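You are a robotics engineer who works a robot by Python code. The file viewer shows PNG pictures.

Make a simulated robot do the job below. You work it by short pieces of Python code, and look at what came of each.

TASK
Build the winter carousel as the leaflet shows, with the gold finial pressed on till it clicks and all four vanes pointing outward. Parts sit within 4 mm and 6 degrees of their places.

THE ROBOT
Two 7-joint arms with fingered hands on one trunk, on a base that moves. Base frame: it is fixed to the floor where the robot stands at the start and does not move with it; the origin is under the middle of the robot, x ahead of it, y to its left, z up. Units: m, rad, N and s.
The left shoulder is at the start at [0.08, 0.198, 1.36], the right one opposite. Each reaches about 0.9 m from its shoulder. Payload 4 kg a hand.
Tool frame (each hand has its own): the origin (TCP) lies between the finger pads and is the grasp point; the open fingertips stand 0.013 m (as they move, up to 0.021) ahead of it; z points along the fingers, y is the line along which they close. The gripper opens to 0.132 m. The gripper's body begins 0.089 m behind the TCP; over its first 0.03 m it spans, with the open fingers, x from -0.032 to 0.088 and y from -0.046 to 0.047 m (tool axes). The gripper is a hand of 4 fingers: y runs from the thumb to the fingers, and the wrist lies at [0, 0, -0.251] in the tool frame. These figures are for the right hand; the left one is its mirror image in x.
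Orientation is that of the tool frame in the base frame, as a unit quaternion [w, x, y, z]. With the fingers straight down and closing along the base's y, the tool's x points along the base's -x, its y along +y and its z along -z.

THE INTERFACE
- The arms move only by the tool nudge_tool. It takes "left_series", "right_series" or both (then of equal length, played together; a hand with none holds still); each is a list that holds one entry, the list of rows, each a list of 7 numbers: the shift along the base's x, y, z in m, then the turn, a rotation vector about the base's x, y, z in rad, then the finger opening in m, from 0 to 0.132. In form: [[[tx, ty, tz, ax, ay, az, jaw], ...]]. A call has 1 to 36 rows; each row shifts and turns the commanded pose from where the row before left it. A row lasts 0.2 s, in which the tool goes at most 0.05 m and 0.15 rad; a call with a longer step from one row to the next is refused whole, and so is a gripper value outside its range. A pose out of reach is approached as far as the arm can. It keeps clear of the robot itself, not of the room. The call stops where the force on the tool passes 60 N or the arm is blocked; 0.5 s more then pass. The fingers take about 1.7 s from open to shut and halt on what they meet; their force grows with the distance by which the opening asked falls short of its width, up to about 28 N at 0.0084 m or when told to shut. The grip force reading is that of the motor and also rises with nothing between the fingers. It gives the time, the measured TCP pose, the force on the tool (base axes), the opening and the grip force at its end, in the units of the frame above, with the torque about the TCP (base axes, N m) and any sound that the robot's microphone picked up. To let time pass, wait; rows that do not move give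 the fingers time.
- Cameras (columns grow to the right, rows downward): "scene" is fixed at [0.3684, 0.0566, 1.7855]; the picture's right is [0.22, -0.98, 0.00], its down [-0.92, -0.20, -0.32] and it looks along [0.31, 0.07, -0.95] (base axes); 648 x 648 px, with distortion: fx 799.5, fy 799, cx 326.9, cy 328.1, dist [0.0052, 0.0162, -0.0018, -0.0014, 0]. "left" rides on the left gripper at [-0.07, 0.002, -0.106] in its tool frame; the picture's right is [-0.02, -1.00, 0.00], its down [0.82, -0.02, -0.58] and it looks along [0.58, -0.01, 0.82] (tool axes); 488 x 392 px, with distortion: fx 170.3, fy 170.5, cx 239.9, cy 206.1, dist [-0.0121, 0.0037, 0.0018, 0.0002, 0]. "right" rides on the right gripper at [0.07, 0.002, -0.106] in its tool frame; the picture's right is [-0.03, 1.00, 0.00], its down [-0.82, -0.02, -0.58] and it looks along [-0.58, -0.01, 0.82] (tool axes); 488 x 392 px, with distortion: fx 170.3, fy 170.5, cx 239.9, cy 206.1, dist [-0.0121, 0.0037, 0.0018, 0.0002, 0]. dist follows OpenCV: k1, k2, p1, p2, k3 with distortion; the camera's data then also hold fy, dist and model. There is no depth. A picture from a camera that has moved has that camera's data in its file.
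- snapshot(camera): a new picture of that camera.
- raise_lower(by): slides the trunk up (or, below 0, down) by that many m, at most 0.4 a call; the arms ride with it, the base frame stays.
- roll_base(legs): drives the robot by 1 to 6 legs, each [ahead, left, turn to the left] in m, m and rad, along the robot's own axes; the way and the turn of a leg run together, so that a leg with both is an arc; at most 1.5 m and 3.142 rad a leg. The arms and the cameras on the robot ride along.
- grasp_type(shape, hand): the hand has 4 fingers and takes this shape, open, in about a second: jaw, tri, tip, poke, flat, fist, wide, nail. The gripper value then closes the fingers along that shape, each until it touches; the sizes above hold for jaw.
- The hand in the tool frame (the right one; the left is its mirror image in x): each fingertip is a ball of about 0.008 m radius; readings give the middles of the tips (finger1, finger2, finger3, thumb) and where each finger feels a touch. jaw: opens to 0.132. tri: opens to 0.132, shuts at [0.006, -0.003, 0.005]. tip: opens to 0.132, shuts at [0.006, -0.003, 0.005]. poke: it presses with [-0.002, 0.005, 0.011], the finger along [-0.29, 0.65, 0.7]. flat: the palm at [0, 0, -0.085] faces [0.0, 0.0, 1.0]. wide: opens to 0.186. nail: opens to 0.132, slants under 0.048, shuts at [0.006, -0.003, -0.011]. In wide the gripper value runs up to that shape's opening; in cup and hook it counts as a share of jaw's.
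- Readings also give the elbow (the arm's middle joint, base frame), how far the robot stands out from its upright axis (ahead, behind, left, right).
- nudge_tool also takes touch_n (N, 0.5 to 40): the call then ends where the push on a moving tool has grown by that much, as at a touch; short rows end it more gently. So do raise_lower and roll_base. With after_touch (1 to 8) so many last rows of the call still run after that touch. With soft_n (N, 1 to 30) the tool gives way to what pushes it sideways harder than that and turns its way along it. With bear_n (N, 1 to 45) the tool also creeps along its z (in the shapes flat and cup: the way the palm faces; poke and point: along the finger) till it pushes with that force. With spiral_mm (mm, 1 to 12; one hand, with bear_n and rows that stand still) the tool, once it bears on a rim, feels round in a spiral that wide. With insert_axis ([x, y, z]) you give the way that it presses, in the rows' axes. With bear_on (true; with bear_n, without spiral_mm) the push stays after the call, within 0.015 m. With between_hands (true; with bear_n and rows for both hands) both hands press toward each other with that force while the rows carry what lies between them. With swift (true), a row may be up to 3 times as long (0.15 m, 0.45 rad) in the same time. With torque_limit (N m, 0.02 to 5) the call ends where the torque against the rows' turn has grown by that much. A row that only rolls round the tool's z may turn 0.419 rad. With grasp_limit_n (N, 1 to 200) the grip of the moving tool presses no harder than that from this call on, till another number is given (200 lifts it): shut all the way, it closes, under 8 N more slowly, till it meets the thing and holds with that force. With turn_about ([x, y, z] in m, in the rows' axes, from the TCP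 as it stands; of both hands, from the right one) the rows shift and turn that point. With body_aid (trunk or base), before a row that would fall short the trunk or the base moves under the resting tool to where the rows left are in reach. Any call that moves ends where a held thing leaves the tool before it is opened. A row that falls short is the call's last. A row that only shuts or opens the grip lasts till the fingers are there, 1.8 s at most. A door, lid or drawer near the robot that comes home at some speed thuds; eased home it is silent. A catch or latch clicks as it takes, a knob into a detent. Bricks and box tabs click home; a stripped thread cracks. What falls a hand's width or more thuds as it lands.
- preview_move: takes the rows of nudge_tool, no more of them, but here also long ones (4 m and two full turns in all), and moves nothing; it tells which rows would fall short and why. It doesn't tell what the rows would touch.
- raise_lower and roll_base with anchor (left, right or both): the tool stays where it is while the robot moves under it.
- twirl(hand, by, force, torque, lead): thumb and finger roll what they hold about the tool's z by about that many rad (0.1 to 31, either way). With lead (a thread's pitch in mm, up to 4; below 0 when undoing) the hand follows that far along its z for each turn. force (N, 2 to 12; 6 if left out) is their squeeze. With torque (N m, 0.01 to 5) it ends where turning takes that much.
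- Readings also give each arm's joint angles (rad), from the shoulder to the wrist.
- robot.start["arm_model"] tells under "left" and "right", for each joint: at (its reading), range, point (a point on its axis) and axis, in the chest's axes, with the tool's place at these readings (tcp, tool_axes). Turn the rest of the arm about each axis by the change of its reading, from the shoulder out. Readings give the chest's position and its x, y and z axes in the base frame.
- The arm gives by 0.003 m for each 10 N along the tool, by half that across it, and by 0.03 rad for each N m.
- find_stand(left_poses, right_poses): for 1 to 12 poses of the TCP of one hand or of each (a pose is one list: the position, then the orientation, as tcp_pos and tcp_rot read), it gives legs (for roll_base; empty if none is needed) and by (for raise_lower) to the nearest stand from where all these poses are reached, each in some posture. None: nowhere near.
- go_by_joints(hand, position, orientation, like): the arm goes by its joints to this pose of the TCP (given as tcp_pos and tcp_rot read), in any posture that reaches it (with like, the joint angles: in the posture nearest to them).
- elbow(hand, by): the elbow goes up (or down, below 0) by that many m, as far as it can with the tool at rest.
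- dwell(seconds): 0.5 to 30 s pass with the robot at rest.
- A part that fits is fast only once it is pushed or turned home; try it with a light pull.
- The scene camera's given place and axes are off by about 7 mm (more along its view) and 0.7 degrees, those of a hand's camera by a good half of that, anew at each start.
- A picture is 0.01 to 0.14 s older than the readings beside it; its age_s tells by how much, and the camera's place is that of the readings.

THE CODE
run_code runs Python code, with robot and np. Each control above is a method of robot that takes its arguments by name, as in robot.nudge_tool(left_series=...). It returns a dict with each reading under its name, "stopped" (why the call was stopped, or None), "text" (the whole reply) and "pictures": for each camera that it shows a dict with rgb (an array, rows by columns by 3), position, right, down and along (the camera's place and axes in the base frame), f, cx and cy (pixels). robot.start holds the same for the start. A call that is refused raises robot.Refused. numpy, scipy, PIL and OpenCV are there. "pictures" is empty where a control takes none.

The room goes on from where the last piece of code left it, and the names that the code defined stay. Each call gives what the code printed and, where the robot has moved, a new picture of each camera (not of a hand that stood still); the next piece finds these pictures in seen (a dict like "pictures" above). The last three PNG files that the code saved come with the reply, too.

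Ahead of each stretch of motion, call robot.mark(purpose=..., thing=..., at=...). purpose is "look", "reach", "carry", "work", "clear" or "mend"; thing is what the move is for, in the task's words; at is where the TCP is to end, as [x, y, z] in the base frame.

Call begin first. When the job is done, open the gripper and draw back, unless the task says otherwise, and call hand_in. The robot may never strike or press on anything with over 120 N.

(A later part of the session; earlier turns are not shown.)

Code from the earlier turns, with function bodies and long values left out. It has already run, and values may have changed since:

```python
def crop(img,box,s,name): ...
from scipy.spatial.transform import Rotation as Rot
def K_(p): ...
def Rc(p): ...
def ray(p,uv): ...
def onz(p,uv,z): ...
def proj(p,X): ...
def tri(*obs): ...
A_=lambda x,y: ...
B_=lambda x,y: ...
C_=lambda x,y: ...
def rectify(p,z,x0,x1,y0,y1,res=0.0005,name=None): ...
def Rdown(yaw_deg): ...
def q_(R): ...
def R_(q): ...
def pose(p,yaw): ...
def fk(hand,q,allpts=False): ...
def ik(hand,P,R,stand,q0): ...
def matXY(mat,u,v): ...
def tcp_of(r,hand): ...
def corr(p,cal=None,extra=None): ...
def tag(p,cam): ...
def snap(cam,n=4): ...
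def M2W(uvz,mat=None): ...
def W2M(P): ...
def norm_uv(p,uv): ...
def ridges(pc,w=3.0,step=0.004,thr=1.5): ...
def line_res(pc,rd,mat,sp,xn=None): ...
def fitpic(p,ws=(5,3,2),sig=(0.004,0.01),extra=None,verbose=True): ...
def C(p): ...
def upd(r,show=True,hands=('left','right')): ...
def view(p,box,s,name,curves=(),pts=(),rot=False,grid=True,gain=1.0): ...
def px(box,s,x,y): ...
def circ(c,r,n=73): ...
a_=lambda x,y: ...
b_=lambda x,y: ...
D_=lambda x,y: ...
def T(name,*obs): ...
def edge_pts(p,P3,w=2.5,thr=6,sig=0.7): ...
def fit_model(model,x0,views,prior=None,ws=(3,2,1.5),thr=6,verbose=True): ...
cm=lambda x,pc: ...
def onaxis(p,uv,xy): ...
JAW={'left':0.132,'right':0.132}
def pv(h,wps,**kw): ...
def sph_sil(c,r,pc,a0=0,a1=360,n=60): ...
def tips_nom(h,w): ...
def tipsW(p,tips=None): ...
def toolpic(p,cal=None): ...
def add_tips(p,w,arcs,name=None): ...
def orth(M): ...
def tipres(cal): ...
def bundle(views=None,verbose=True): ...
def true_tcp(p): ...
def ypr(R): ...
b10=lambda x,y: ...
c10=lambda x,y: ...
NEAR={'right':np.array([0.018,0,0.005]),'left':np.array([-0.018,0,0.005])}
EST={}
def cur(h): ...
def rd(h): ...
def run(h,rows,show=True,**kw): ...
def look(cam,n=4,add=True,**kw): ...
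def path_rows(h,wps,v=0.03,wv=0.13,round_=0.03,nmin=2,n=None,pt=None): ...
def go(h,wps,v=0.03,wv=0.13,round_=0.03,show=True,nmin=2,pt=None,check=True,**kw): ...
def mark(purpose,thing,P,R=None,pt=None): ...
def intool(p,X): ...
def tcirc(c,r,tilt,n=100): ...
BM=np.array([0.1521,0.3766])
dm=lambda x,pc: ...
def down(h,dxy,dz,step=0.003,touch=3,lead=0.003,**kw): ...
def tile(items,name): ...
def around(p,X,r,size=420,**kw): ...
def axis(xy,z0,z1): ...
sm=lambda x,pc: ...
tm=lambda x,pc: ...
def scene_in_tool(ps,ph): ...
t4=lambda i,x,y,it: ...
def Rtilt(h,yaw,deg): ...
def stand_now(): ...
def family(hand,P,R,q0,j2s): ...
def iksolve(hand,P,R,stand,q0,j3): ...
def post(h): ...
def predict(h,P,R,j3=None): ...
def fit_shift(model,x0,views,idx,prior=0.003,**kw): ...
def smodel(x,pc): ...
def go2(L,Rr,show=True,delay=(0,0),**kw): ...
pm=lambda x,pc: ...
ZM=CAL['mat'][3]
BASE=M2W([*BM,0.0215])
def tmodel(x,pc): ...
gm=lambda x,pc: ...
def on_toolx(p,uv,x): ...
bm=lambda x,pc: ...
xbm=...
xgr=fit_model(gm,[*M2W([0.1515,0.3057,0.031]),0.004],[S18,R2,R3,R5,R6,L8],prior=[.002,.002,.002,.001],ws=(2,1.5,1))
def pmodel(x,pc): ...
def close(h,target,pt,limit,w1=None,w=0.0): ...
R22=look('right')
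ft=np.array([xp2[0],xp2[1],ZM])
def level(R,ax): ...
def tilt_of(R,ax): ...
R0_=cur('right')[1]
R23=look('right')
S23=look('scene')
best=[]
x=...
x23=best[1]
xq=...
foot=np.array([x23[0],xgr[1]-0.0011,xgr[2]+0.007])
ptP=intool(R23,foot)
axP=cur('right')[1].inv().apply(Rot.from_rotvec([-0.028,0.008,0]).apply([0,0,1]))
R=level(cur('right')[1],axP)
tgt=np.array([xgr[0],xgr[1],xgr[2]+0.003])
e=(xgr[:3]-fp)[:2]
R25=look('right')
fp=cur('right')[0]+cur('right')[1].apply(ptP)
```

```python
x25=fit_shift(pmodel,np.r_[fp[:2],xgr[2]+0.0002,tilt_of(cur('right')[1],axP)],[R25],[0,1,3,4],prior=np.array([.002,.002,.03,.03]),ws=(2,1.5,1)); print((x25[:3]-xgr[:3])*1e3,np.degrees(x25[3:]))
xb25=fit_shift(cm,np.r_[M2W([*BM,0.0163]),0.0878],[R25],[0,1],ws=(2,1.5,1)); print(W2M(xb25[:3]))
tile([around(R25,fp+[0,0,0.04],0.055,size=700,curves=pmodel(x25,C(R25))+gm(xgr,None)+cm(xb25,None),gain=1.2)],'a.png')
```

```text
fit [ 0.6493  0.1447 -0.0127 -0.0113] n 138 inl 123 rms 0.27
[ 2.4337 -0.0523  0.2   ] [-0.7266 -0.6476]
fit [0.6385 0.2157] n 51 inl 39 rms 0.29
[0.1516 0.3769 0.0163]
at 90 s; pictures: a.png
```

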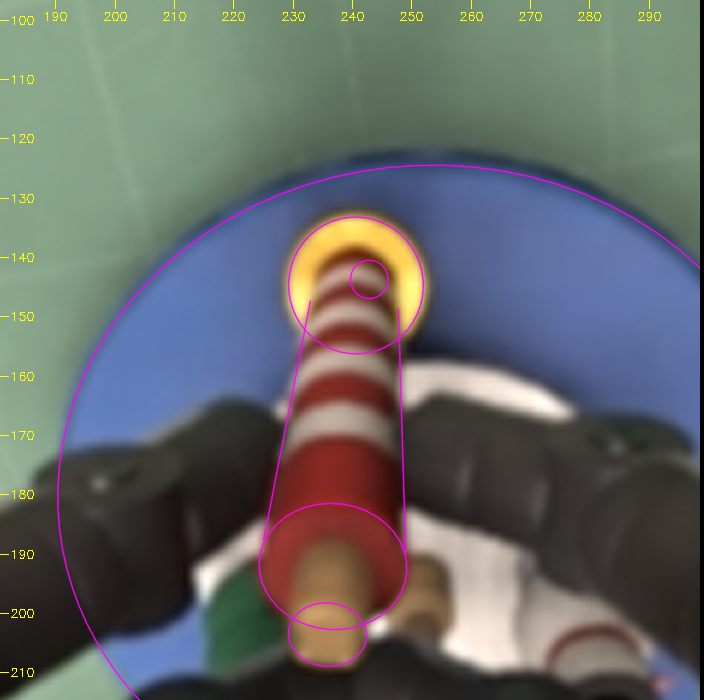

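```python
ptP=intool(R25,x25[:3]); axP=cur('right')[1].inv().apply(Rot.from_rotvec([x25[3],x25[4],0]).apply([0,0,1]))
mark('mend','second striped post onto the right peg',cur('right')[0]+[-0.0024,0,0.0015])
j=JAW['right']
r=run('right',[[-0.0004,0,0.0013,0,0,0,j],[-0.002,0.0001,0.0004,0,0,0,j]])
R26=look('right')
fp=cur('right')[0]+cur('right')[1].apply(ptP); print((fp-xgr[:3])*1e3)
x26=fit_shift(pmodel,np.r_[fp,tilt_of(cur('right')[1],axP)],[R26],[0,1,3,4],prior=np.array([.002,.002,.03,.03]),ws=(2,1.5,1)); print((x26[:3]-xgr[:3])*1e3,np.degrees(x26[3:]))
```

```text
t 90.7 stopped None
  right [0.6428 0.1621 0.9284] ypr [88.05 -2.1  -0.2 ] F [-0.8, -0.4, 0.1] T [-0.02, 0.05, 0.0] w 0.0118 g 16.2
  | right_touch: [[0.0175, 0.0075, 0.0037], -, -, [0.0187, -0.0094, 0.0028]]
  | right joints allow a turn about the tool's z of: [3.491, -2.967]
  | stops so far: 2
right 338 337 rms 0.154 e mm [-1.21 -0.17  0.41] deg [-0.02 -0.07  0.01]
  seen tcp [0.6438 0.1618 0.931 ] [87.98 -2.32 -0.19] vs expected [ 1.  -0.3  2.6] vs reading [ 1.  -0.3  2.6]
[-1.7065 -0.3462  0.3827]
fit [ 0.6455  0.1446 -0.0107 -0.0145] n 137 inl 122 rms 0.27
[-1.4105 -0.1962  0.3827] [-0.6128 -0.8307]
at 91 s; pictures: scene, right
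```

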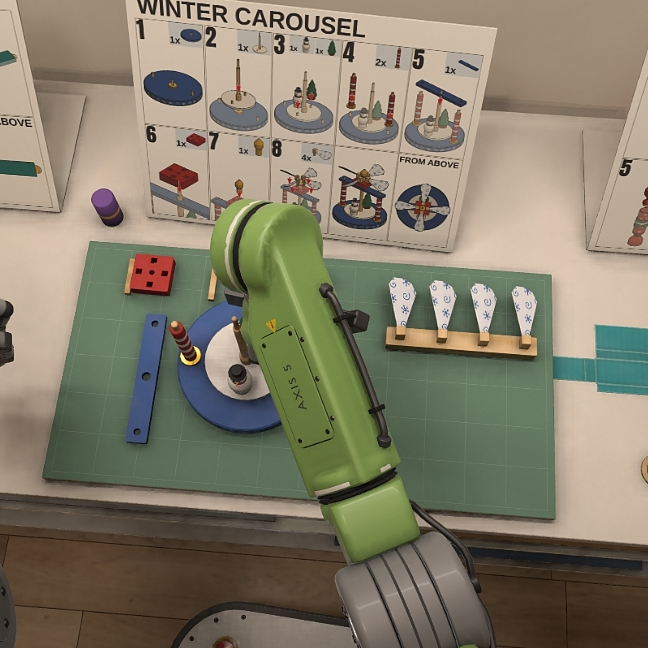

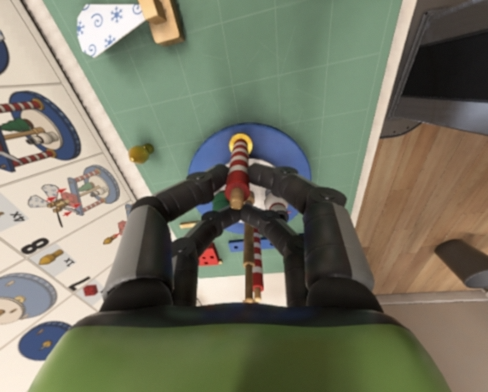

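```python
ptP=intool(R26,x26[:3]); axP=cur('right')[1].inv().apply(Rot.from_rotvec([x26[3],x26[4],0]).apply([0,0,1]))
e=(xgr[:3]-x26[:3])[:2]
mark('carry','second striped post onto the right peg',cur('right')[0]+[e[0],e[1],-0.0145])
rows=[[e[0],e[1],0.0005,0,0,0,j]]+[[0,0,-0.001,0,0,0,j]]*2+[[0,0,-0.002,0,0,0,j]]*8
r=run('right',[[float(a) for a in w] for w in rows],touch_n=3)
R27=look('right')
fp=cur('right')[0]+cur('right')[1].apply(ptP); print((fp-xgr[:3])*1e3,'foot height',(fp[2]-ZM)*1e3)
x27=fit_shift(pmodel,np.r_[fp,tilt_of(cur('right')[1],axP)],[R27],[0,1,3,4],prior=np.array([.002,.002,.03,.03]),ws=(2,1.5,1)); print((x27[:3]-xgr[:3])*1e3,np.degrees(x27[3:]))
```

```text
t 93.7 stopped stopped in row 11 (right hand): the force on the tool changed by as much as was asked; the commanded pose now lies on the row's line, as far along as the tool got
  right [0.6466 0.162  0.915 ] ypr [88.13 -2.02 -0.28] F [0.1, 0.7, 1.1] T [-0.01, 0.01, 0.0] w 0.0118 g 16.3
  | right_touch: [[0.0175, 0.0076, 0.0036], -, -, [0.018, -0.0099, 0.0032]]
  | right joints allow a turn about the tool's z of: [3.316, -2.967]
  | stops so far: 2
  | stopped in row 11 (right hand): the force on the tool changed by as much as was asked; the commanded pose now lies on the row's line, as far along as the tool got
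right 344 344 rms 0.155 e mm [-0.4   0.03  0.48] deg [-0.01 -0.03 -0.02]
  seen tcp [0.6461 0.1624 0.9159] [88.   -2.31 -0.21] vs expected [-0.5  0.4  0.9] vs reading [-0.5  0.4  0.9]
[  0.8492   0.427  -14.6765] foot height 17.414578525508762
fit [ 0.6474  0.1448 -0.0155 -0.0101] n 133 inl 121 rms 0.27
[  0.4887   0.0402 -14.6765] [-0.8854 -0.5792]
at 94 s; pictures: scene, right
```

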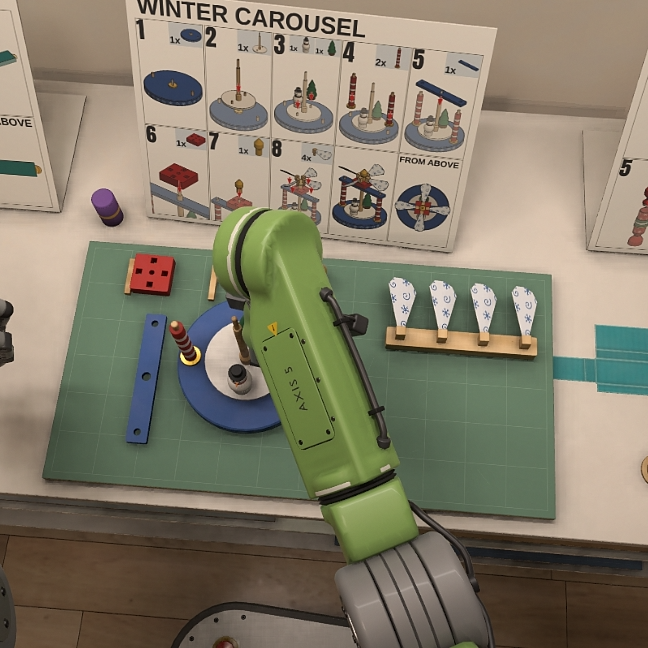

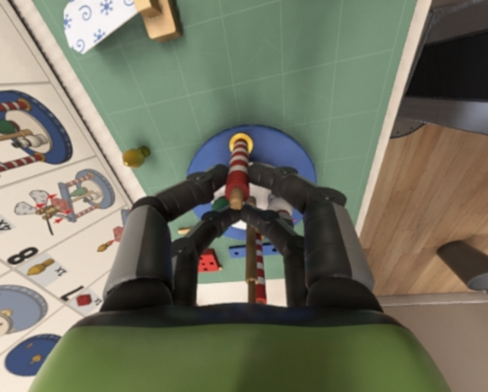

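```python
P,R=cur('right'); Q=P+R.apply(NEAR['right'])
mark('clear','second striped post',M2W([0.15,0.195,0.155]))
r=run('right',[[0,0,0,0,0,0,0.030]],show=False)
Rb=Rdown(np.degrees(xbm[2])); gb=M2W([0.085,0.5022,0.0132]); hov=gb+[0,0,0.03]
predict('left',gb,Rb)
mark('reach','blue beam',hov)
r=go2(dict(wps=[(hov+[-0.005,0.012,0.04],Rb,0.036),(hov,Rb,0.036)]),dict(wps=[(Q+[0,0,0.055],R,0.03),(M2W([0.15,0.18,0.155]),Rdown(97),0.06)],pt=NEAR['right'],round_=0.015))
post('left');post('right')
L18=look('left'); R28=look('right'); S28=look('scene')
x=fit_shift(bm,xbm,[L18],[0,1,2],prior=np.array([.002,.002,.02]),ws=(2,1.5,1)); print((x-xbm)[:3]*1e3)
print('grip point in tool',intool(L18,gb))
```

```text
predicted [ 0.07 -0.62  1.4   0.76  0.59 -1.87  2.17] err 0.0 upper-arm end [-0.019  0.19  -0.136]
t 98.2 stopped None
  left [0.5584 0.3319 0.8572] ypr [ 7.   -0.33  0.25] F [-0.2, 0.3, 0.1] T [0.0, 0.0, 0.03] w 0.0364 g 0.0
  right [0.6566 0.0384 0.9714] ypr [96.81 -0.15  0.17] F [0.1, 0.6, 0.4] T [-0.01, -0.02, 0.01] w 0.0587 g 0.0
  | left joints allow a turn about the tool's z of: [5.585, -0.698]
  | right joints allow a turn about the tool's z of: [4.014, -2.443]
  | stops so far: 2
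  q [ 0.066 -0.585  1.274  1.009  0.707 -2.087  2.286] upper-arm end [-0.014  0.191 -0.14 ]
  q [-0.272 -0.122  1.325  0.698  2.21   2.433 -0.731] upper-arm end [ 0.059 -0.203 -0.167]
left 130 130 rms 0.126 e mm [0.79 0.32 0.72] deg [-0.05 -0.04  0.05]
  seen tcp [0.5571 0.3317 0.8563] [ 7.02 -0.3   0.18] vs expected [0.3 0.  0.6] vs reading [-1.3 -0.2 -0.9]
right 403 403 rms 0.191 e mm [-0.71  2.29  0.25] deg [-0.13 -0.03  0.04]
  seen tcp [0.6571 0.0396 0.9717] [96.77 -0.25  0.07] vs expected [-2.2  1.7 -0.9] vs reading [0.5 1.2 0.3]
fit [0.5965 0.3365 0.1239] n 145 inl 142 rms 0.24
[-0.0864  0.0747 -0.6698]
grip point in tool [ 0.0005 -0.0001  0.0306]
at 98 s; pictures: scene, right, left
```

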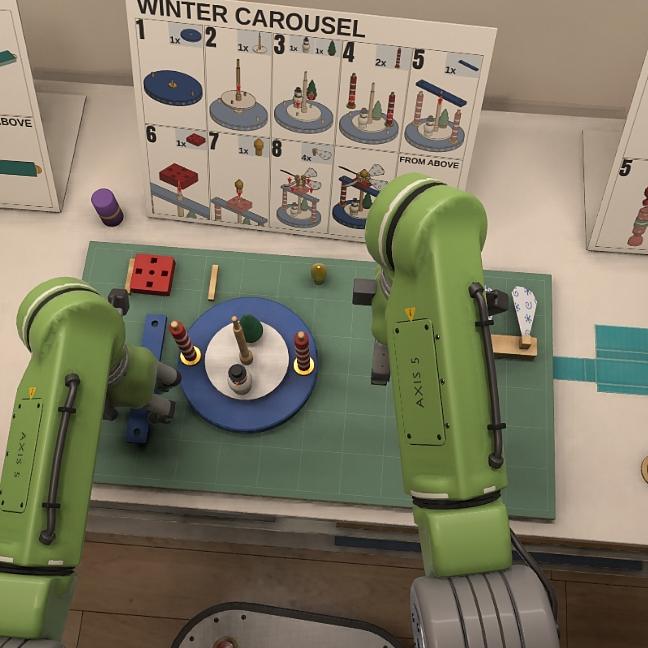

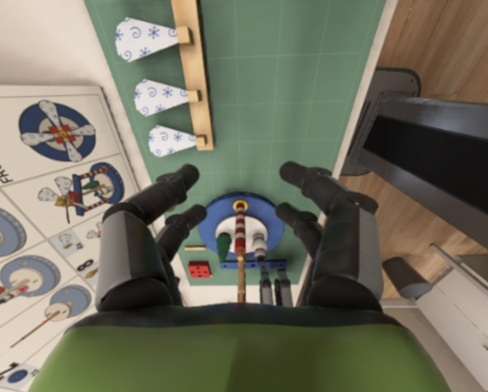

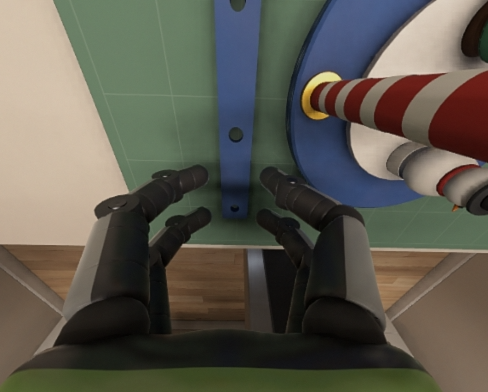

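```python
gb=M2W([0.085,0.5019,0.0118])
mark('reach','blue beam',gb)
r=go('left',[(gb,Rb,0.033)],v=0.006,touch_n=4); post('left')
L19=look('left'); print('grip point in tool',intool(L19,gb))
r=close('left',np.r_[gb[:2],cur('left')[0][2]],np.zeros(3),22,0.028)
L20=look('left'); S29=look('scene')
x20=fit_shift(bm,xbm,[L20],[0,1,2],prior=np.array([.002,.002,.02]),ws=(2,1.5,1)); print((x20-xbm)[:3]*1e3)
tile([around(L20,gb+[0.02,0,0],0.07,size=800,curves=bm(x20,None),gain=1.4)],'a.png')
```

```text
t 100.4 stopped stopped in row 8 (left hand): the force on the tool changed by as much as was asked; the commanded pose now lies on the row's line, as far along as the tool got
  left [0.5565 0.3317 0.826 ] ypr [ 6.88  0.2  -0.47] F [-0.7, 0.9, 0.7] T [-0.01, -0.03, 0.01] w 0.0339 g 0.0
  | left_touch: [[-0.0213, 0.0245, 0.0139], -, -, -]
  | left joints allow a turn about the tool's z of: [5.411, -0.873]
  | stops so far: 2
  | stopped in row 8 (left hand): the force on the tool changed by as much as was asked; the commanded pose now lies on the row's line, as far along as the tool got
  q [ 0.073 -0.546  1.201  0.976  0.668 -2.002  2.234] upper-arm end [-0.008  0.191 -0.143]
left 116 116 rms 0.141 e mm [ 0.8  -0.88  0.67] deg [ 0.1  -0.18  0.  ]
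  seen tcp [0.556  0.3318 0.8275] [ 6.99  0.08 -0.37] vs expected [-0.5  0.1  1.5] vs reading [-0.5  0.1  1.5]
grip point in tool [-0.0007 -0.0005  0.0032]
centring [ 0.8 -0.5  0. ]
t 102.3 stopped None
  left [0.5591 0.3305 0.8298] ypr [ 7.   -0.02 -0.34] F [-1.0, 0.9, 8.2] T [-0.01, 0.04, 0.0] w 0.0214 g 15.3
  | left_mean force: [-0.37, 1.16, 7.44]
  | left_touch: [[-0.0154, 0.0117, 0.011], [0.0198, 0.0118, 0.0105], [0.018, -0.0131, 0.0109], [-0.0214, -0.014, 0.0109]]
  | right_mean force: [0.23, -0.25, -0.17]
  | left joints allow a turn about the tool's z of: [5.411, -0.873]
  | stops so far: 2
  tips [[-0.018, 0.0137, 0.003], [0.0184, 0.0138, 0.0034], [0.0183, -0.015, 0.0028], [-0.0185, -0.0131, 0.0034]]
left 126 126 rms 0.156 e mm [0.18 0.14 0.63] deg [ 0.09 -0.04 -0.03]
  seen tcp [0.5586 0.3311 0.8309] [ 6.98  0.01 -0.38] vs expected [ 1.8 -0.2  3.4] vs reading [-0.5  0.6  1.1]
fit [0.5974 0.3342 0.1038] n 96 inl 96 rms 0.23
[  0.7527  -2.2273 -20.7866]
at 102 s; pictures: scene, left, a.png
```

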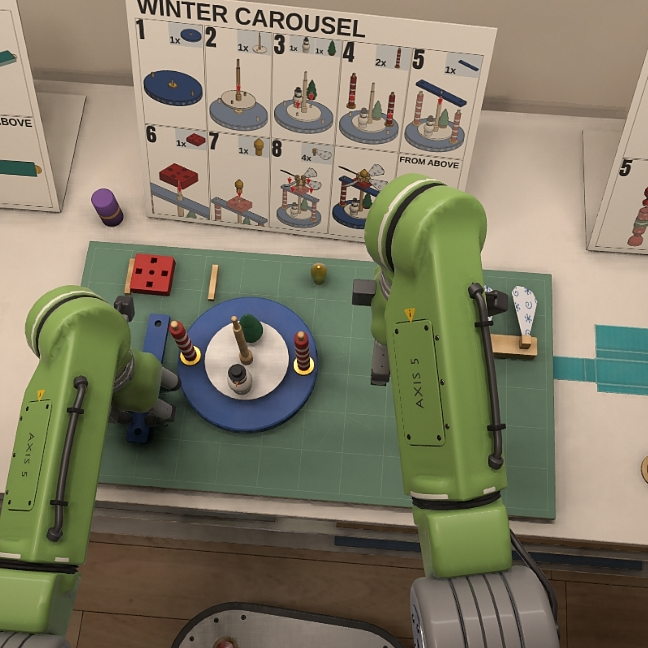

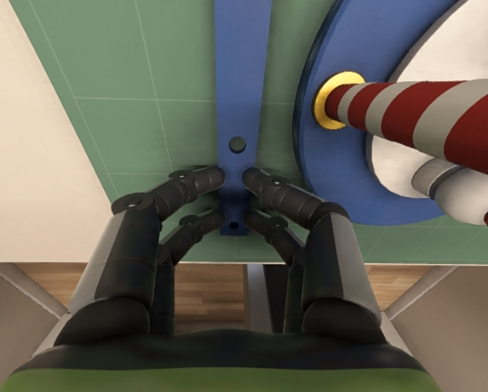

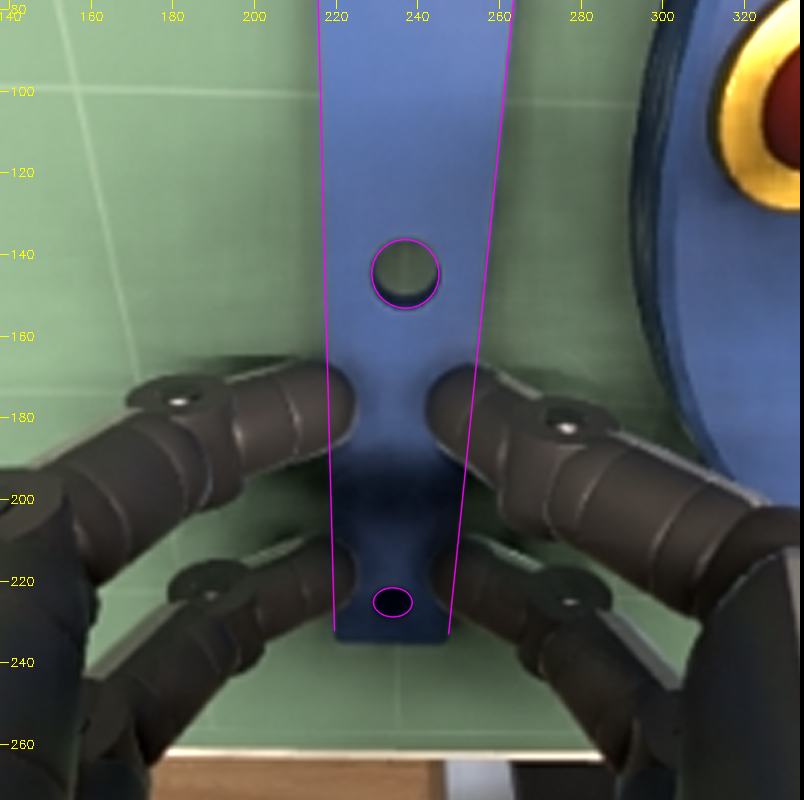

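```python
cdir=np.array([np.cos(x20[2]),np.sin(x20[2]),0]); c0=np.array([x20[0],x20[1],0])
gb=c0-0.040*cdir; 
mark('mend','blue beam',[gb[0],gb[1],ZM+0.011])
r=run('left',[[0,0,0,0,0,0,0.034]],show=False); EST.pop('left',None)
L21=look('left')
P,R=cur('left'); Rb=Rdown(np.degrees(x20[2])); d=gb-P; dr=(Rb*R.inv()).as_rotvec(); print(d[:2],np.degrees(dr))
r=run('left',[[d[0],d[1],0.0,*dr,0.034]]+[[0,0,0,0,0,0,0.034]]*3,bear_n=9); print(r['left_fingertips'])
L22=look('left'); print('tcp over mat',(cur('left')[0][2]-ZM)*1e3)
```

```text
left 119 119 rms 0.155 e mm [-0.04 -0.28  1.95] deg [ 0.06 -0.07 -0.09]
  seen tcp [0.5587 0.3314 0.8317] [ 7.02  0.14 -0.46] vs expected [-0.5 -0.2  1.8] vs reading [-0.5 -0.2  1.8]
[-0.0011 -0.0014] [ 0.4626 -0.1492 -1.0706]
t 105.6 stopped None
  left [0.5589 0.3292 0.8271] ypr [ 6.42 -0.11  0.12] F [-4.3, -0.3, 10.2] T [-0.03, 0.1, 0.03] w 0.0356 g 0.0
  | left_mean force: [-2.32, -0.19, 7.72]
  | left_touch: [[-0.0172, 0.0248, 0.0138], [0.0193, 0.025, 0.0141], [0.0193, -0.0238, 0.0142], [-0.0176, -0.0279, 0.0137]]
  | right_mean force: [0.04, 0.04, -0.1]
  | left joints allow a turn about the tool's z of: [5.411, -0.873]
  | stops so far: 2
[[-0.0174, 0.025, 0.005], [0.0174, 0.0257, 0.0048], [0.0183, -0.024, 0.0048], [-0.0183, -0.0248, 0.0049]]
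left 116 116 rms 0.156 e mm [ 0.75 -0.88  1.38] deg [-0.06  0.1  -0.07]
  seen tcp [0.558  0.33   0.8271] [ 6.44 -0.09  0.32] vs expected [-0.9  0.8  0. ] vs reading [-0.9  0.8  0. ]
tcp over mat 14.543571362460206
at 106 s; pictures: scene, left
```

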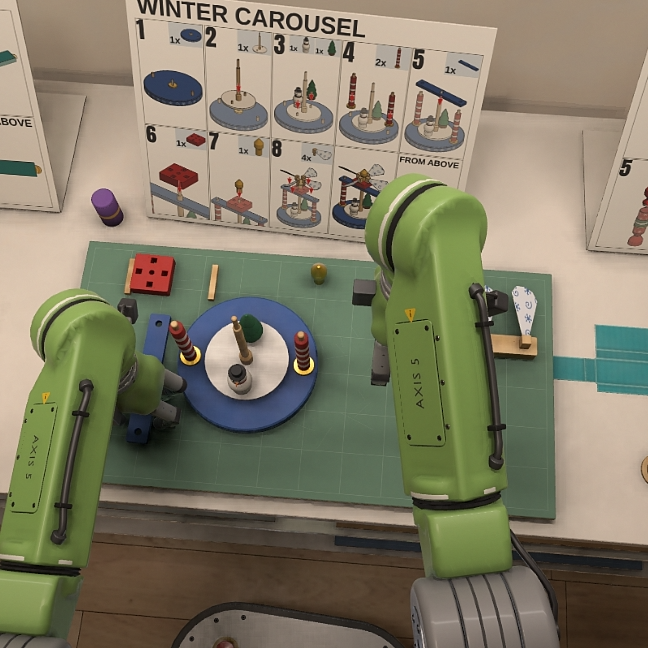

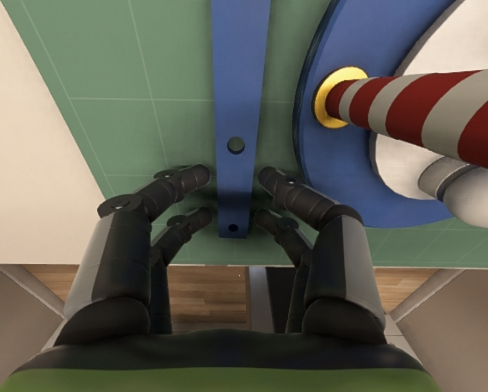

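```python
P,R=cur('left')
mark('mend','blue beam',[P[0],P[1],ZM+0.046])
r=go('left',[([gb[0],gb[1],ZM+0.046],Rb,0.036)],v=0.02,show=False)
r=upd(robot.grasp_type(shape='nail',hand='left'),hands=('left',)); JAW['left']=0.132; print(r['left_fingertips'])
j=0.038
r=run('left',[[0,0,0,0,0,0,j],[0,0,-0.006,0,0,0,j],[0,0,-0.006,0,0,0,j]]); print(r['left_fingertips'])
L23=look('left'); R29=look('right',add=False)
view(L23,(120,110,360,270),5,'a.png',gain=1.6); view(R29,(215,235,315,315),9,'b.png',gain=1.3); None
```

```text
t 108.3 stopped None
  left [0.5586 0.3286 0.8533] ypr [ 5.62 -0.01 -0.11] F [0.8, -0.7, 0.9] T [-0.02, 0.0, 0.0] w 0.1244 g 0.0
  | stops so far: 2
[[-0.0179, 0.0733, 0.0055], [0.0186, 0.0737, 0.005], [0.018, -0.0729, 0.0055], [-0.0182, -0.0735, 0.0058]]
t 111.2 stopped None
  left [0.5583 0.3306 0.8411] ypr [ 5.62 -0.01 -0.11] F [-0.3, 0.1, 0.0] T [0.02, 0.02, 0.04] w 0.0379 g 0.1
  | left joints allow a turn about the tool's z of: [5.411, -0.873]
  | stops so far: 2
[[-0.0182, 0.0265, -0.0106], [0.0186, 0.0272, -0.011], [0.0174, -0.0274, -0.0113], [-0.0179, -0.0271, -0.0115]]
left 141 140 rms 0.132 e mm [0.32 0.7  1.7 ] deg [ 0.01 -0.16 -0.02]
  seen tcp [0.5579 0.3299 0.8415] [ 5.64 -0.03 -0.11] vs expected [-0.7  1.3  0.2] vs reading [-0.4 -0.7  0.4]
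right 407 406 rms 0.186 e mm [-1.25  0.72 -0.41] deg [-0.08 -0.06 -0.03]
  seen tcp [0.6571 0.0397 0.9717] [96.78 -0.23  0.12] vs expected [ 0.  0. -0.] vs reading [0.8 0.1 0.9]
at 111 s; pictures: scene, left, a.png, b.png
```

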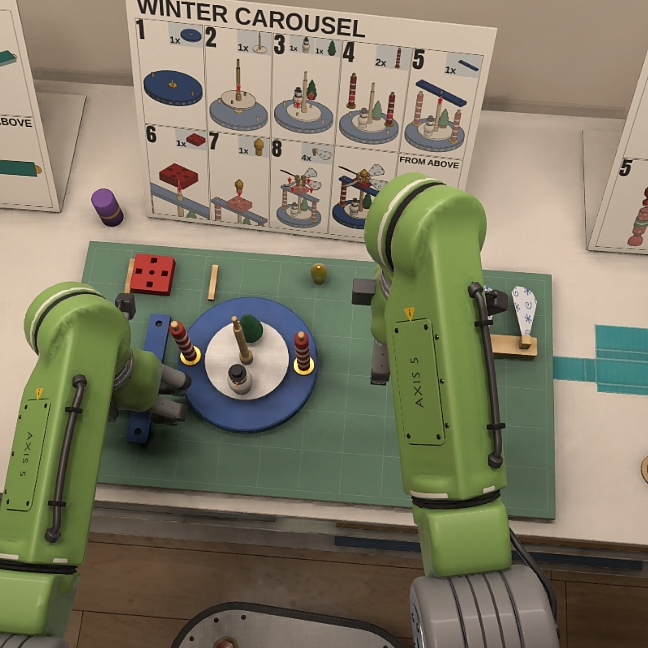

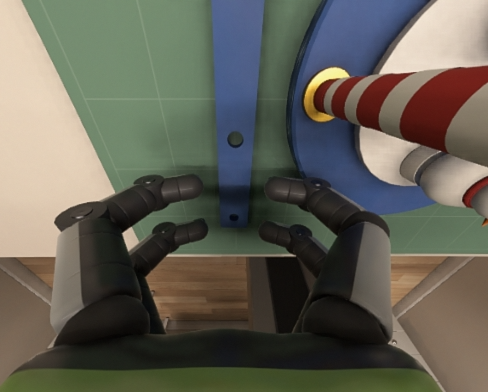

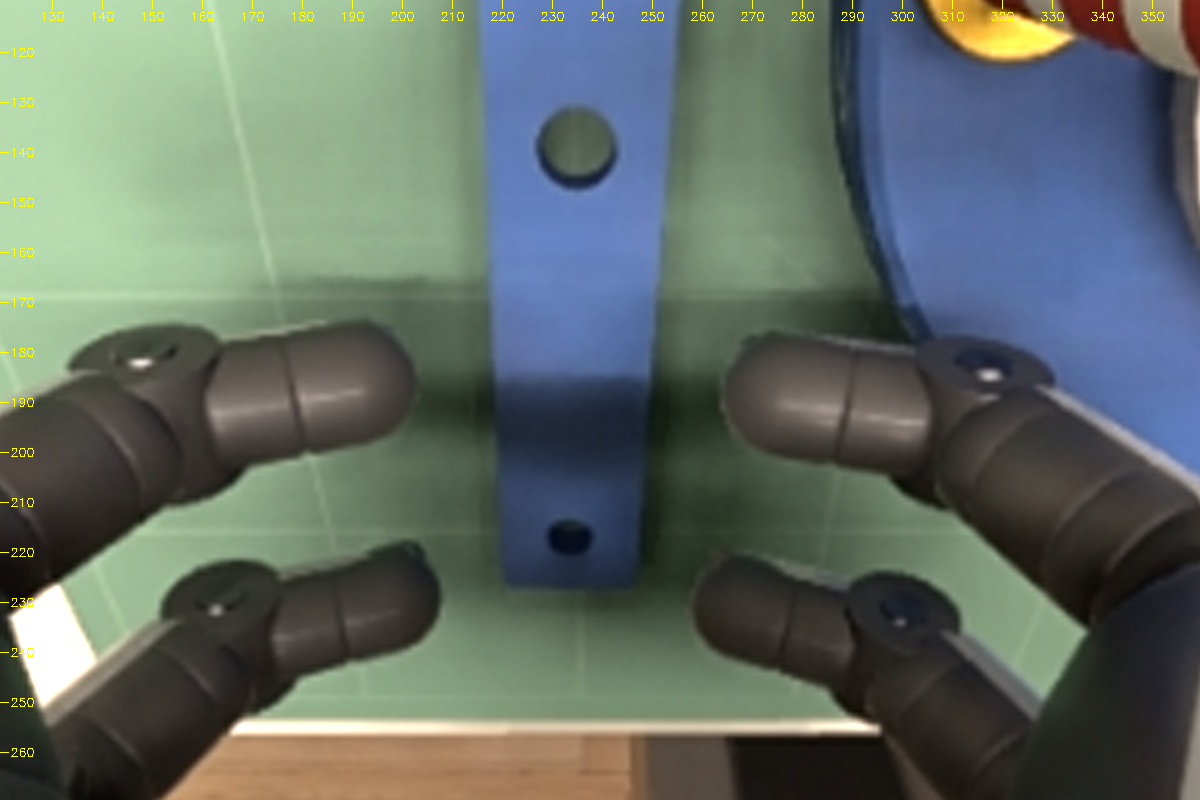

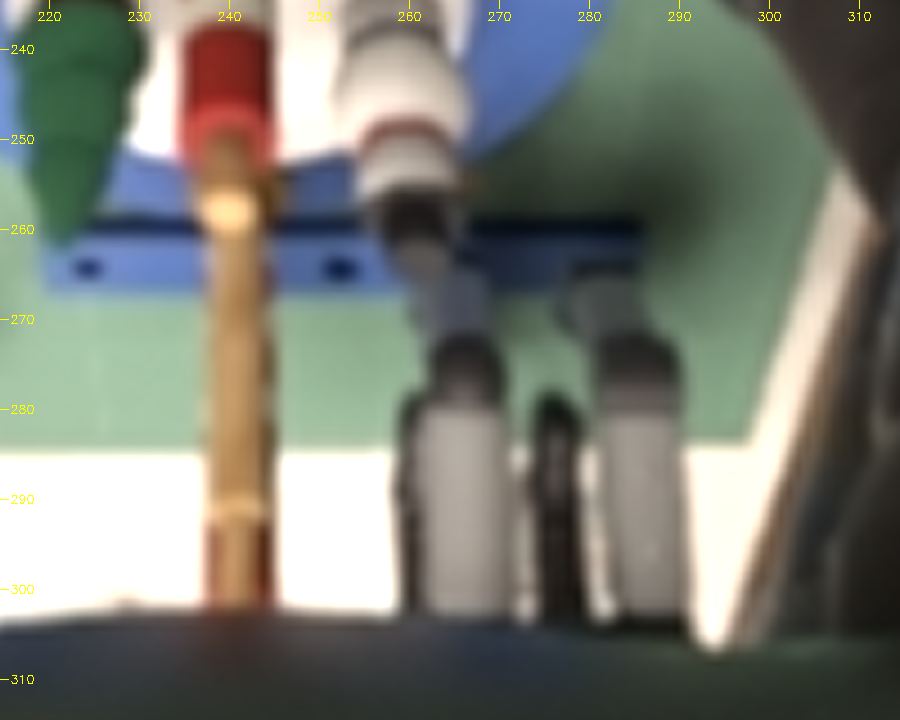

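```python
for uv in [(148,180.3),(317,183),(82,212)]: print([on_toolx(L23,uv,x).round(4) for x in (-0.026,-0.027,-0.028)])
print([on_toolx(L23,uv,0.009).round(4) for uv in [(163.5,229.5),(300,231.5)]])
x23b=fit_shift(bm,x20,[L23],[0,1,2],prior=np.array([.002,.002,.02]),ws=(2,1.5,1)); print(W2M([x23b[0],x23b[1],x23b[4]]),np.degrees(x23b[2]))
cdir=np.array([np.cos(x23b[2]),np.sin(x23b[2]),0]); cn=np.array([-cdir[1],cdir[0],0]); c0=np.array([x23b[0],x23b[1],0])
for off in (0.040,0.050,0.055,0.058):
    corner=c0+(-off+0.018+0.010)*cdir-(0.057-0.003)*cn
    print(off,'clearance mm',(np.linalg.norm((corner-BASE)[:2])-0.0877)*1e3)
```

```text
[array([-0.026 ,  0.0478, -0.0187]), array([-0.027 ,  0.0467, -0.0207]), array([-0.028 ,  0.0456, -0.0226])]
[array([-0.026 , -0.049 , -0.0167]), array([-0.027 , -0.0479, -0.0186]), array([-0.028 , -0.0469, -0.0206])]
[array([-0.026 ,  0.0623, -0.0486]), array([-0.027 ,  0.0608, -0.0499]), array([-0.028 ,  0.0594, -0.0511])]
[array([ 0.009 ,  0.046 , -0.0213]), array([ 0.009 , -0.046 , -0.0206])]
fit [0.5974 0.3337 0.0935] n 128 inl 124 rms 0.23
[0.1256 0.4992 0.0079] 5.35582077116946
0.04 clearance mm -7.865749251173629
0.05 clearance mm -2.135509106480055
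0.055 clearance mm 1.0139749785096908
0.058 clearance mm 2.9835250156272366
at 111 s; pictures: none, as the robot has not moved
```

```python
Rb=Rdown(np.degrees(x23b[2])); gb=c0-0.056*cdir+0.0003*cn; gb[2]=ZM+0.005
predict('left',gb,Rb)
mark('reach','blue beam',gb)
r=go('left',[(gb+[0,0,0.016],Rb,0.033),(gb,Rb,0.033)],v=0.007,round_=0.006,touch_n=3); post('left'); print(r['left_fingertips'])
L24=look('left'); print('grip point in tool',intool(L24,gb))
view(L24,(120,110,360,270),5,'a.png',gain=1.8); None
```

```text
predicted [ 0.06 -0.62  1.24  0.97  0.63 -1.94  2.18] err 0.0 upper-arm end [-0.019  0.191 -0.136]
t 113.3 stopped None
  left [0.5414 0.3276 0.8171] ypr [ 5.62 -0.01 -0.11] F [0.1, -0.2, 0.5] T [0.02, -0.03, -0.01] w 0.0328 g 0.1
  | left joints allow a turn about the tool's z of: [5.411, -0.873]
  | stops so far: 2
  q [ 0.063 -0.609  1.204  1.012  0.642 -1.96   2.197] upper-arm end [-0.017  0.191 -0.138]
[[-0.0169, 0.0238, -0.0112], [0.0178, 0.0244, -0.0107], [0.0176, -0.023, -0.0113], [-0.0181, -0.0247, -0.0107]]
left 118 118 rms 0.095 e mm [-0.63 -0.08  0.93] deg [ 0.03  0.02 -0.04]
  seen tcp [0.5405 0.3279 0.8181] [ 5.59 -0.01 -0.07] vs expected [-1.1 -0.9  0.6] vs reading [-0.9  0.3  1. ]
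grip point in tool [-0.0012  0.0008  0.0006]
at 113 s; pictures: scene, left, a.png
```

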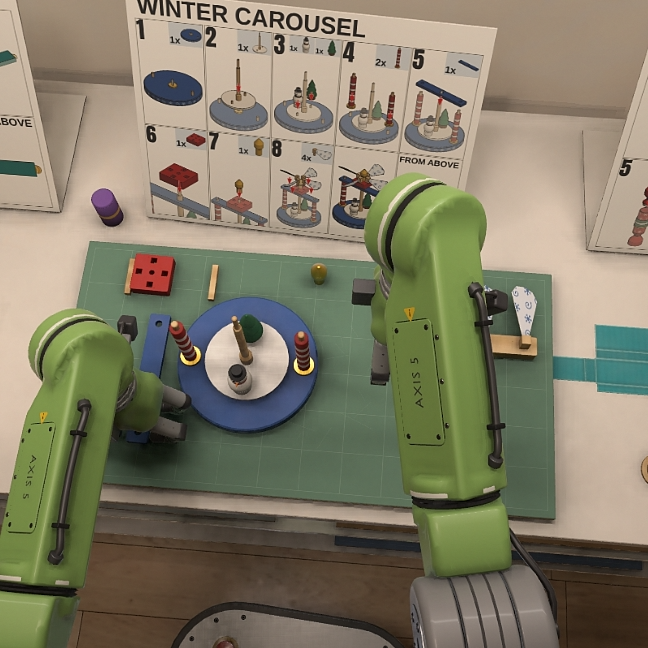

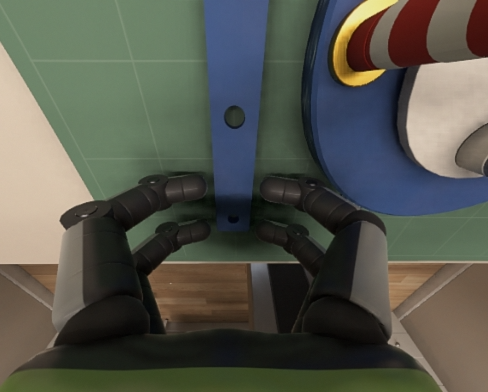

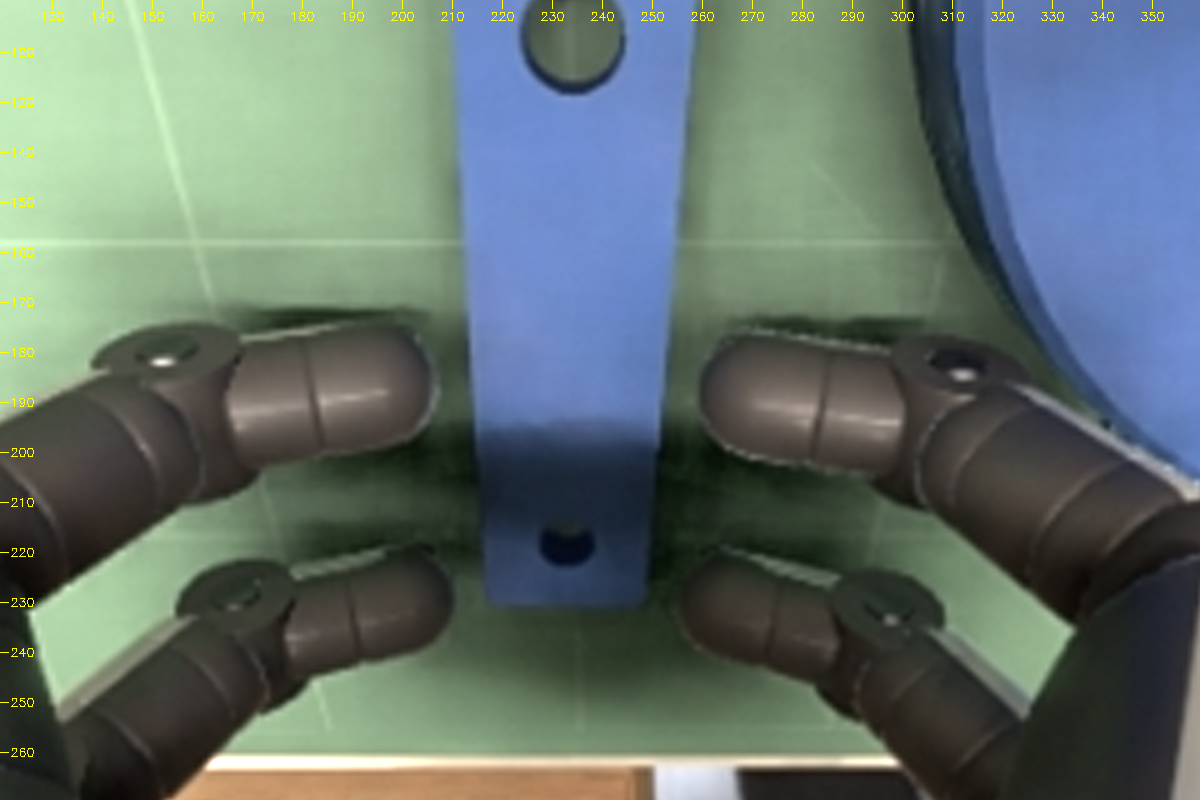

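```python
P,R=cur('left'); d=gb-P
mark('reach','blue beam',[gb[0],gb[1],ZM-0.002])
j=JAW['left']
r=run('left',[[d[0],d[1],-0.002,0,0,0,j],[0,0,-0.002,0,0,0,j]]+[[0,0,0,0,0,0,j]]*3,bear_n=3); print(r['left_fingertips'])
if r['left_tcp_pos'][2]<ZM+0.003:
    r=run('left',[[0,0,0,0,0,0,0.0]]*2,bear_n=3,grasp_limit_n=6); print(r['left_fingertips'])
L25=look('left'); print('tcp over mat',(cur('left')[0][2]-ZM)*1e3)
x25b=fit_shift(bm,x23b,[L25],[0,1,2],prior=np.array([.002,.002,.02]),ws=(2,1.5,1)); print((x25b-x23b)[:3]*1e3)
view(L25,(120,110,360,270),5,'a.png',gain=1.8); None
```

```text
t 114.5 stopped None
  left [0.5422 0.3285 0.8092] ypr [ 5.62 -0.12 -0.11] F [-0.4, -0.1, 3.1] T [-0.01, 0.07, 0.05] w 0.0331 g 0.1
  | left_mean force: [0.17, -0.36, 0.66]
  | left_touch: [[-0.0184, 0.0196, -0.0029], -, [0.0176, -0.0205, -0.0029], -]
  | right_mean force: [0.11, 0.23, 0.11]
  | left joints allow a turn about the tool's z of: [5.236, -0.873]
  | stops so far: 2
[[-0.0169, 0.0238, -0.0112], [0.0178, 0.0244, -0.0107], [0.0176, -0.023, -0.0113], [-0.0181, -0.0247, -0.0107]]
t 115.7 stopped None
  left [0.5416 0.3296 0.8087] ypr [ 5.62 -0.01 -0.11] F [-0.6, -0.2, 2.4] T [-0.02, 0.05, -0.01] w 0.0241 g 6.1
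  | left_mean force: [-0.2, -0.32, 3.12]
  | left_touch: [[-0.0176, 0.0114, -0.0117], [0.0187, 0.0142, -0.0104], [0.0186, -0.0136, -0.0097], [-0.0191, -0.0149, -0.0108]]
  | right_mean force: [0.08, -0.16, 0.07]
  | left joints allow a turn about the tool's z of: [5.236, -0.873]
  | stops so far: 2
[[-0.0182, 0.0183, -0.0126], [0.0173, 0.0188, -0.0122], [0.0185, -0.0193, -0.0119], [-0.018, -0.0195, -0.0123]]
left 112 112 rms 0.117 e mm [ 1.42  0.07 -0.3 ] deg [ 0.14 -0.12 -0.13]
  seen tcp [0.5423 0.3293 0.8092] [ 5.64  0.09 -0.02] vs expected [ 0.7 -0.3  0.5] vs reading [ 0.7 -0.3  0.5]
tcp over mat -3.358099445645135
fit [0.5973 0.3327 0.0705] n 102 inl 92 rms 0.22
[ -0.1217  -1.0068 -23.005 ]
at 116 s; pictures: scene, left, a.png
```

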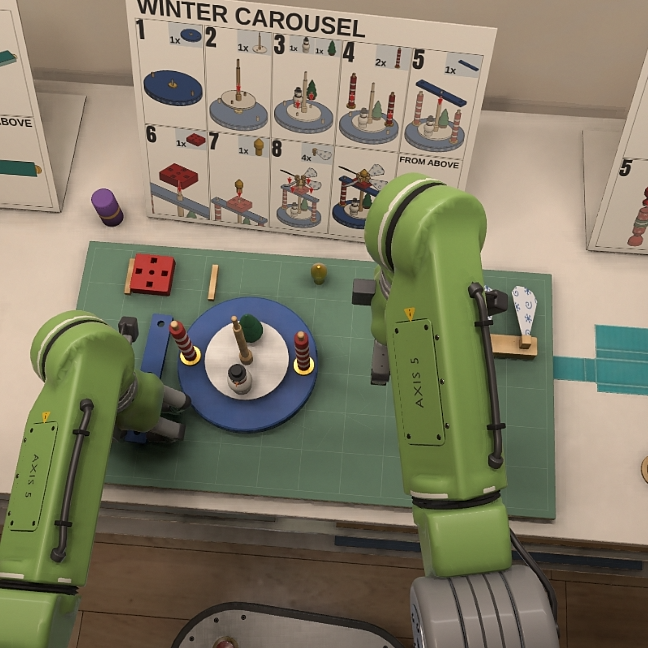

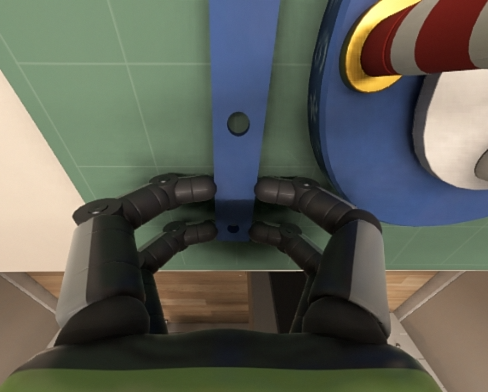

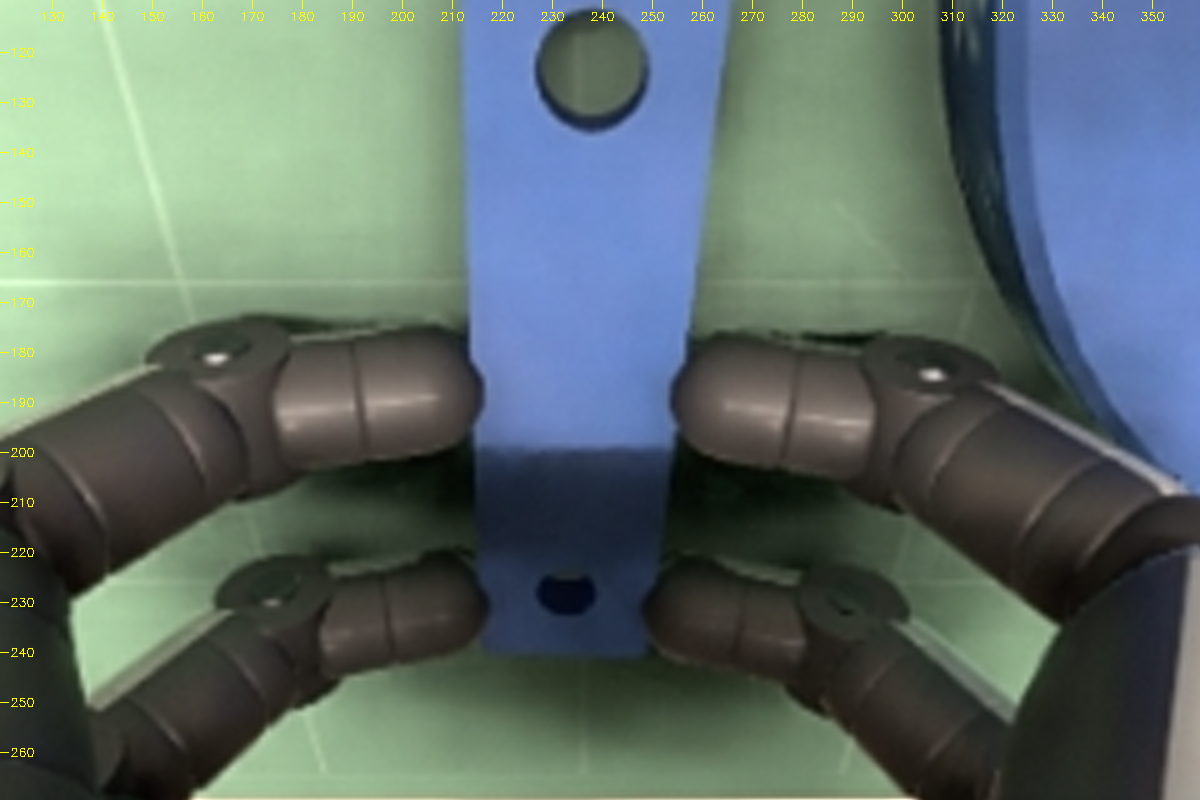

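```python
P,R=cur('left')
mark('carry','blue beam onto the posts',P+[0,0,0.028])
r=run('left',[[0,0,0.004,0,0,0,0.0]]+[[0,0,0.008,0,0,0,0.0]]*3); print(r['left_fingertips'])
L26=look('left'); S30=look('scene'); R30=look('right',add=False)
def bR(x): return Rot.from_euler('ZYX',[x[3],x[4],x[5]])
def bmodel(x,pc):
    R=bR(x); o=np.array(x[:3])
    loc=[circ([k*0.0709,0,0],r,30) for k,r in((-1,0.0043),(0,0.0055),(1,0.0043))]+[np.stack([np.linspace(-.08,.08,40),np.full(40,s*0.013),np.zeros(40)],1) for s in(-1,1)]+[np.stack([np.full(12,s*0.0838),np.linspace(-.011,.011,12),np.zeros(12)],1) for s in(-1,1)]
    return [o+R.apply(c) for c in loc]
g=np.array([x25b[0],x25b[1],x25b[4],x25b[2],0,0]); g[:3]+=cur('left')[0]-P
x26b=fit_model(bmodel,g,[L26,S30,R30],prior=[.002,.002,.003,.02,.05,.05],ws=(3,2,1.5,1)); print((x26b-g)[:3]*1e3,np.degrees(x26b[3:]))
tile([around(p,x26b[:3],0.09,size=560,curves=bmodel(x26b,None),gain=1.3) for p in (L26,S30,R30)],'a.png')
```

```text
t 116.8 stopped None
  left [0.5414 0.33   0.8357] ypr [ 5.62 -0.01 -0.11] F [0.2, 1.3, 0.0] T [0.01, 0.01, 0.0] w 0.0241 g 6.1
  | left_touch: [[-0.018, 0.0113, -0.0118], [0.0187, 0.0129, -0.0119], [0.0175, -0.0132, -0.0125], [-0.0191, -0.0133, -0.012]]
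  | left joints allow a turn about the tool's z of: [5.411, -0.873]
  | stops so far: 2
[[-0.0182, 0.0183, -0.0126], [0.0173, 0.0188, -0.0122], [0.0185, -0.0193, -0.0119], [-0.018, -0.0195, -0.0123]]
left 133 133 rms 0.126 e mm [-0.52 -0.99  0.5 ] deg [ 0.05 -0.2  -0.09]
  seen tcp [0.5419 0.3298 0.8369] [ 5.62 -0.03 -0.05] vs expected [-0.4  0.5 -0.3] vs reading [ 0.5 -0.2  1.2]
right 398 397 rms 0.189 e mm [-1.25  0.83 -0.38] deg [-0.11 -0.06 -0.04]
  seen tcp [0.657  0.0397 0.9717] [96.77 -0.22  0.09] vs expected [-0.1  0.1 -0. ] vs reading [0.8 0.1 0.8]
fit [0.597  0.3333 0.8485 0.0742 0.002  0.01  ] n 392 inl 364 rms 0.27
[0.176  0.1009 0.3094] [4.249  0.113  0.5719]
at 117 s; pictures: scene, left, a.png
```

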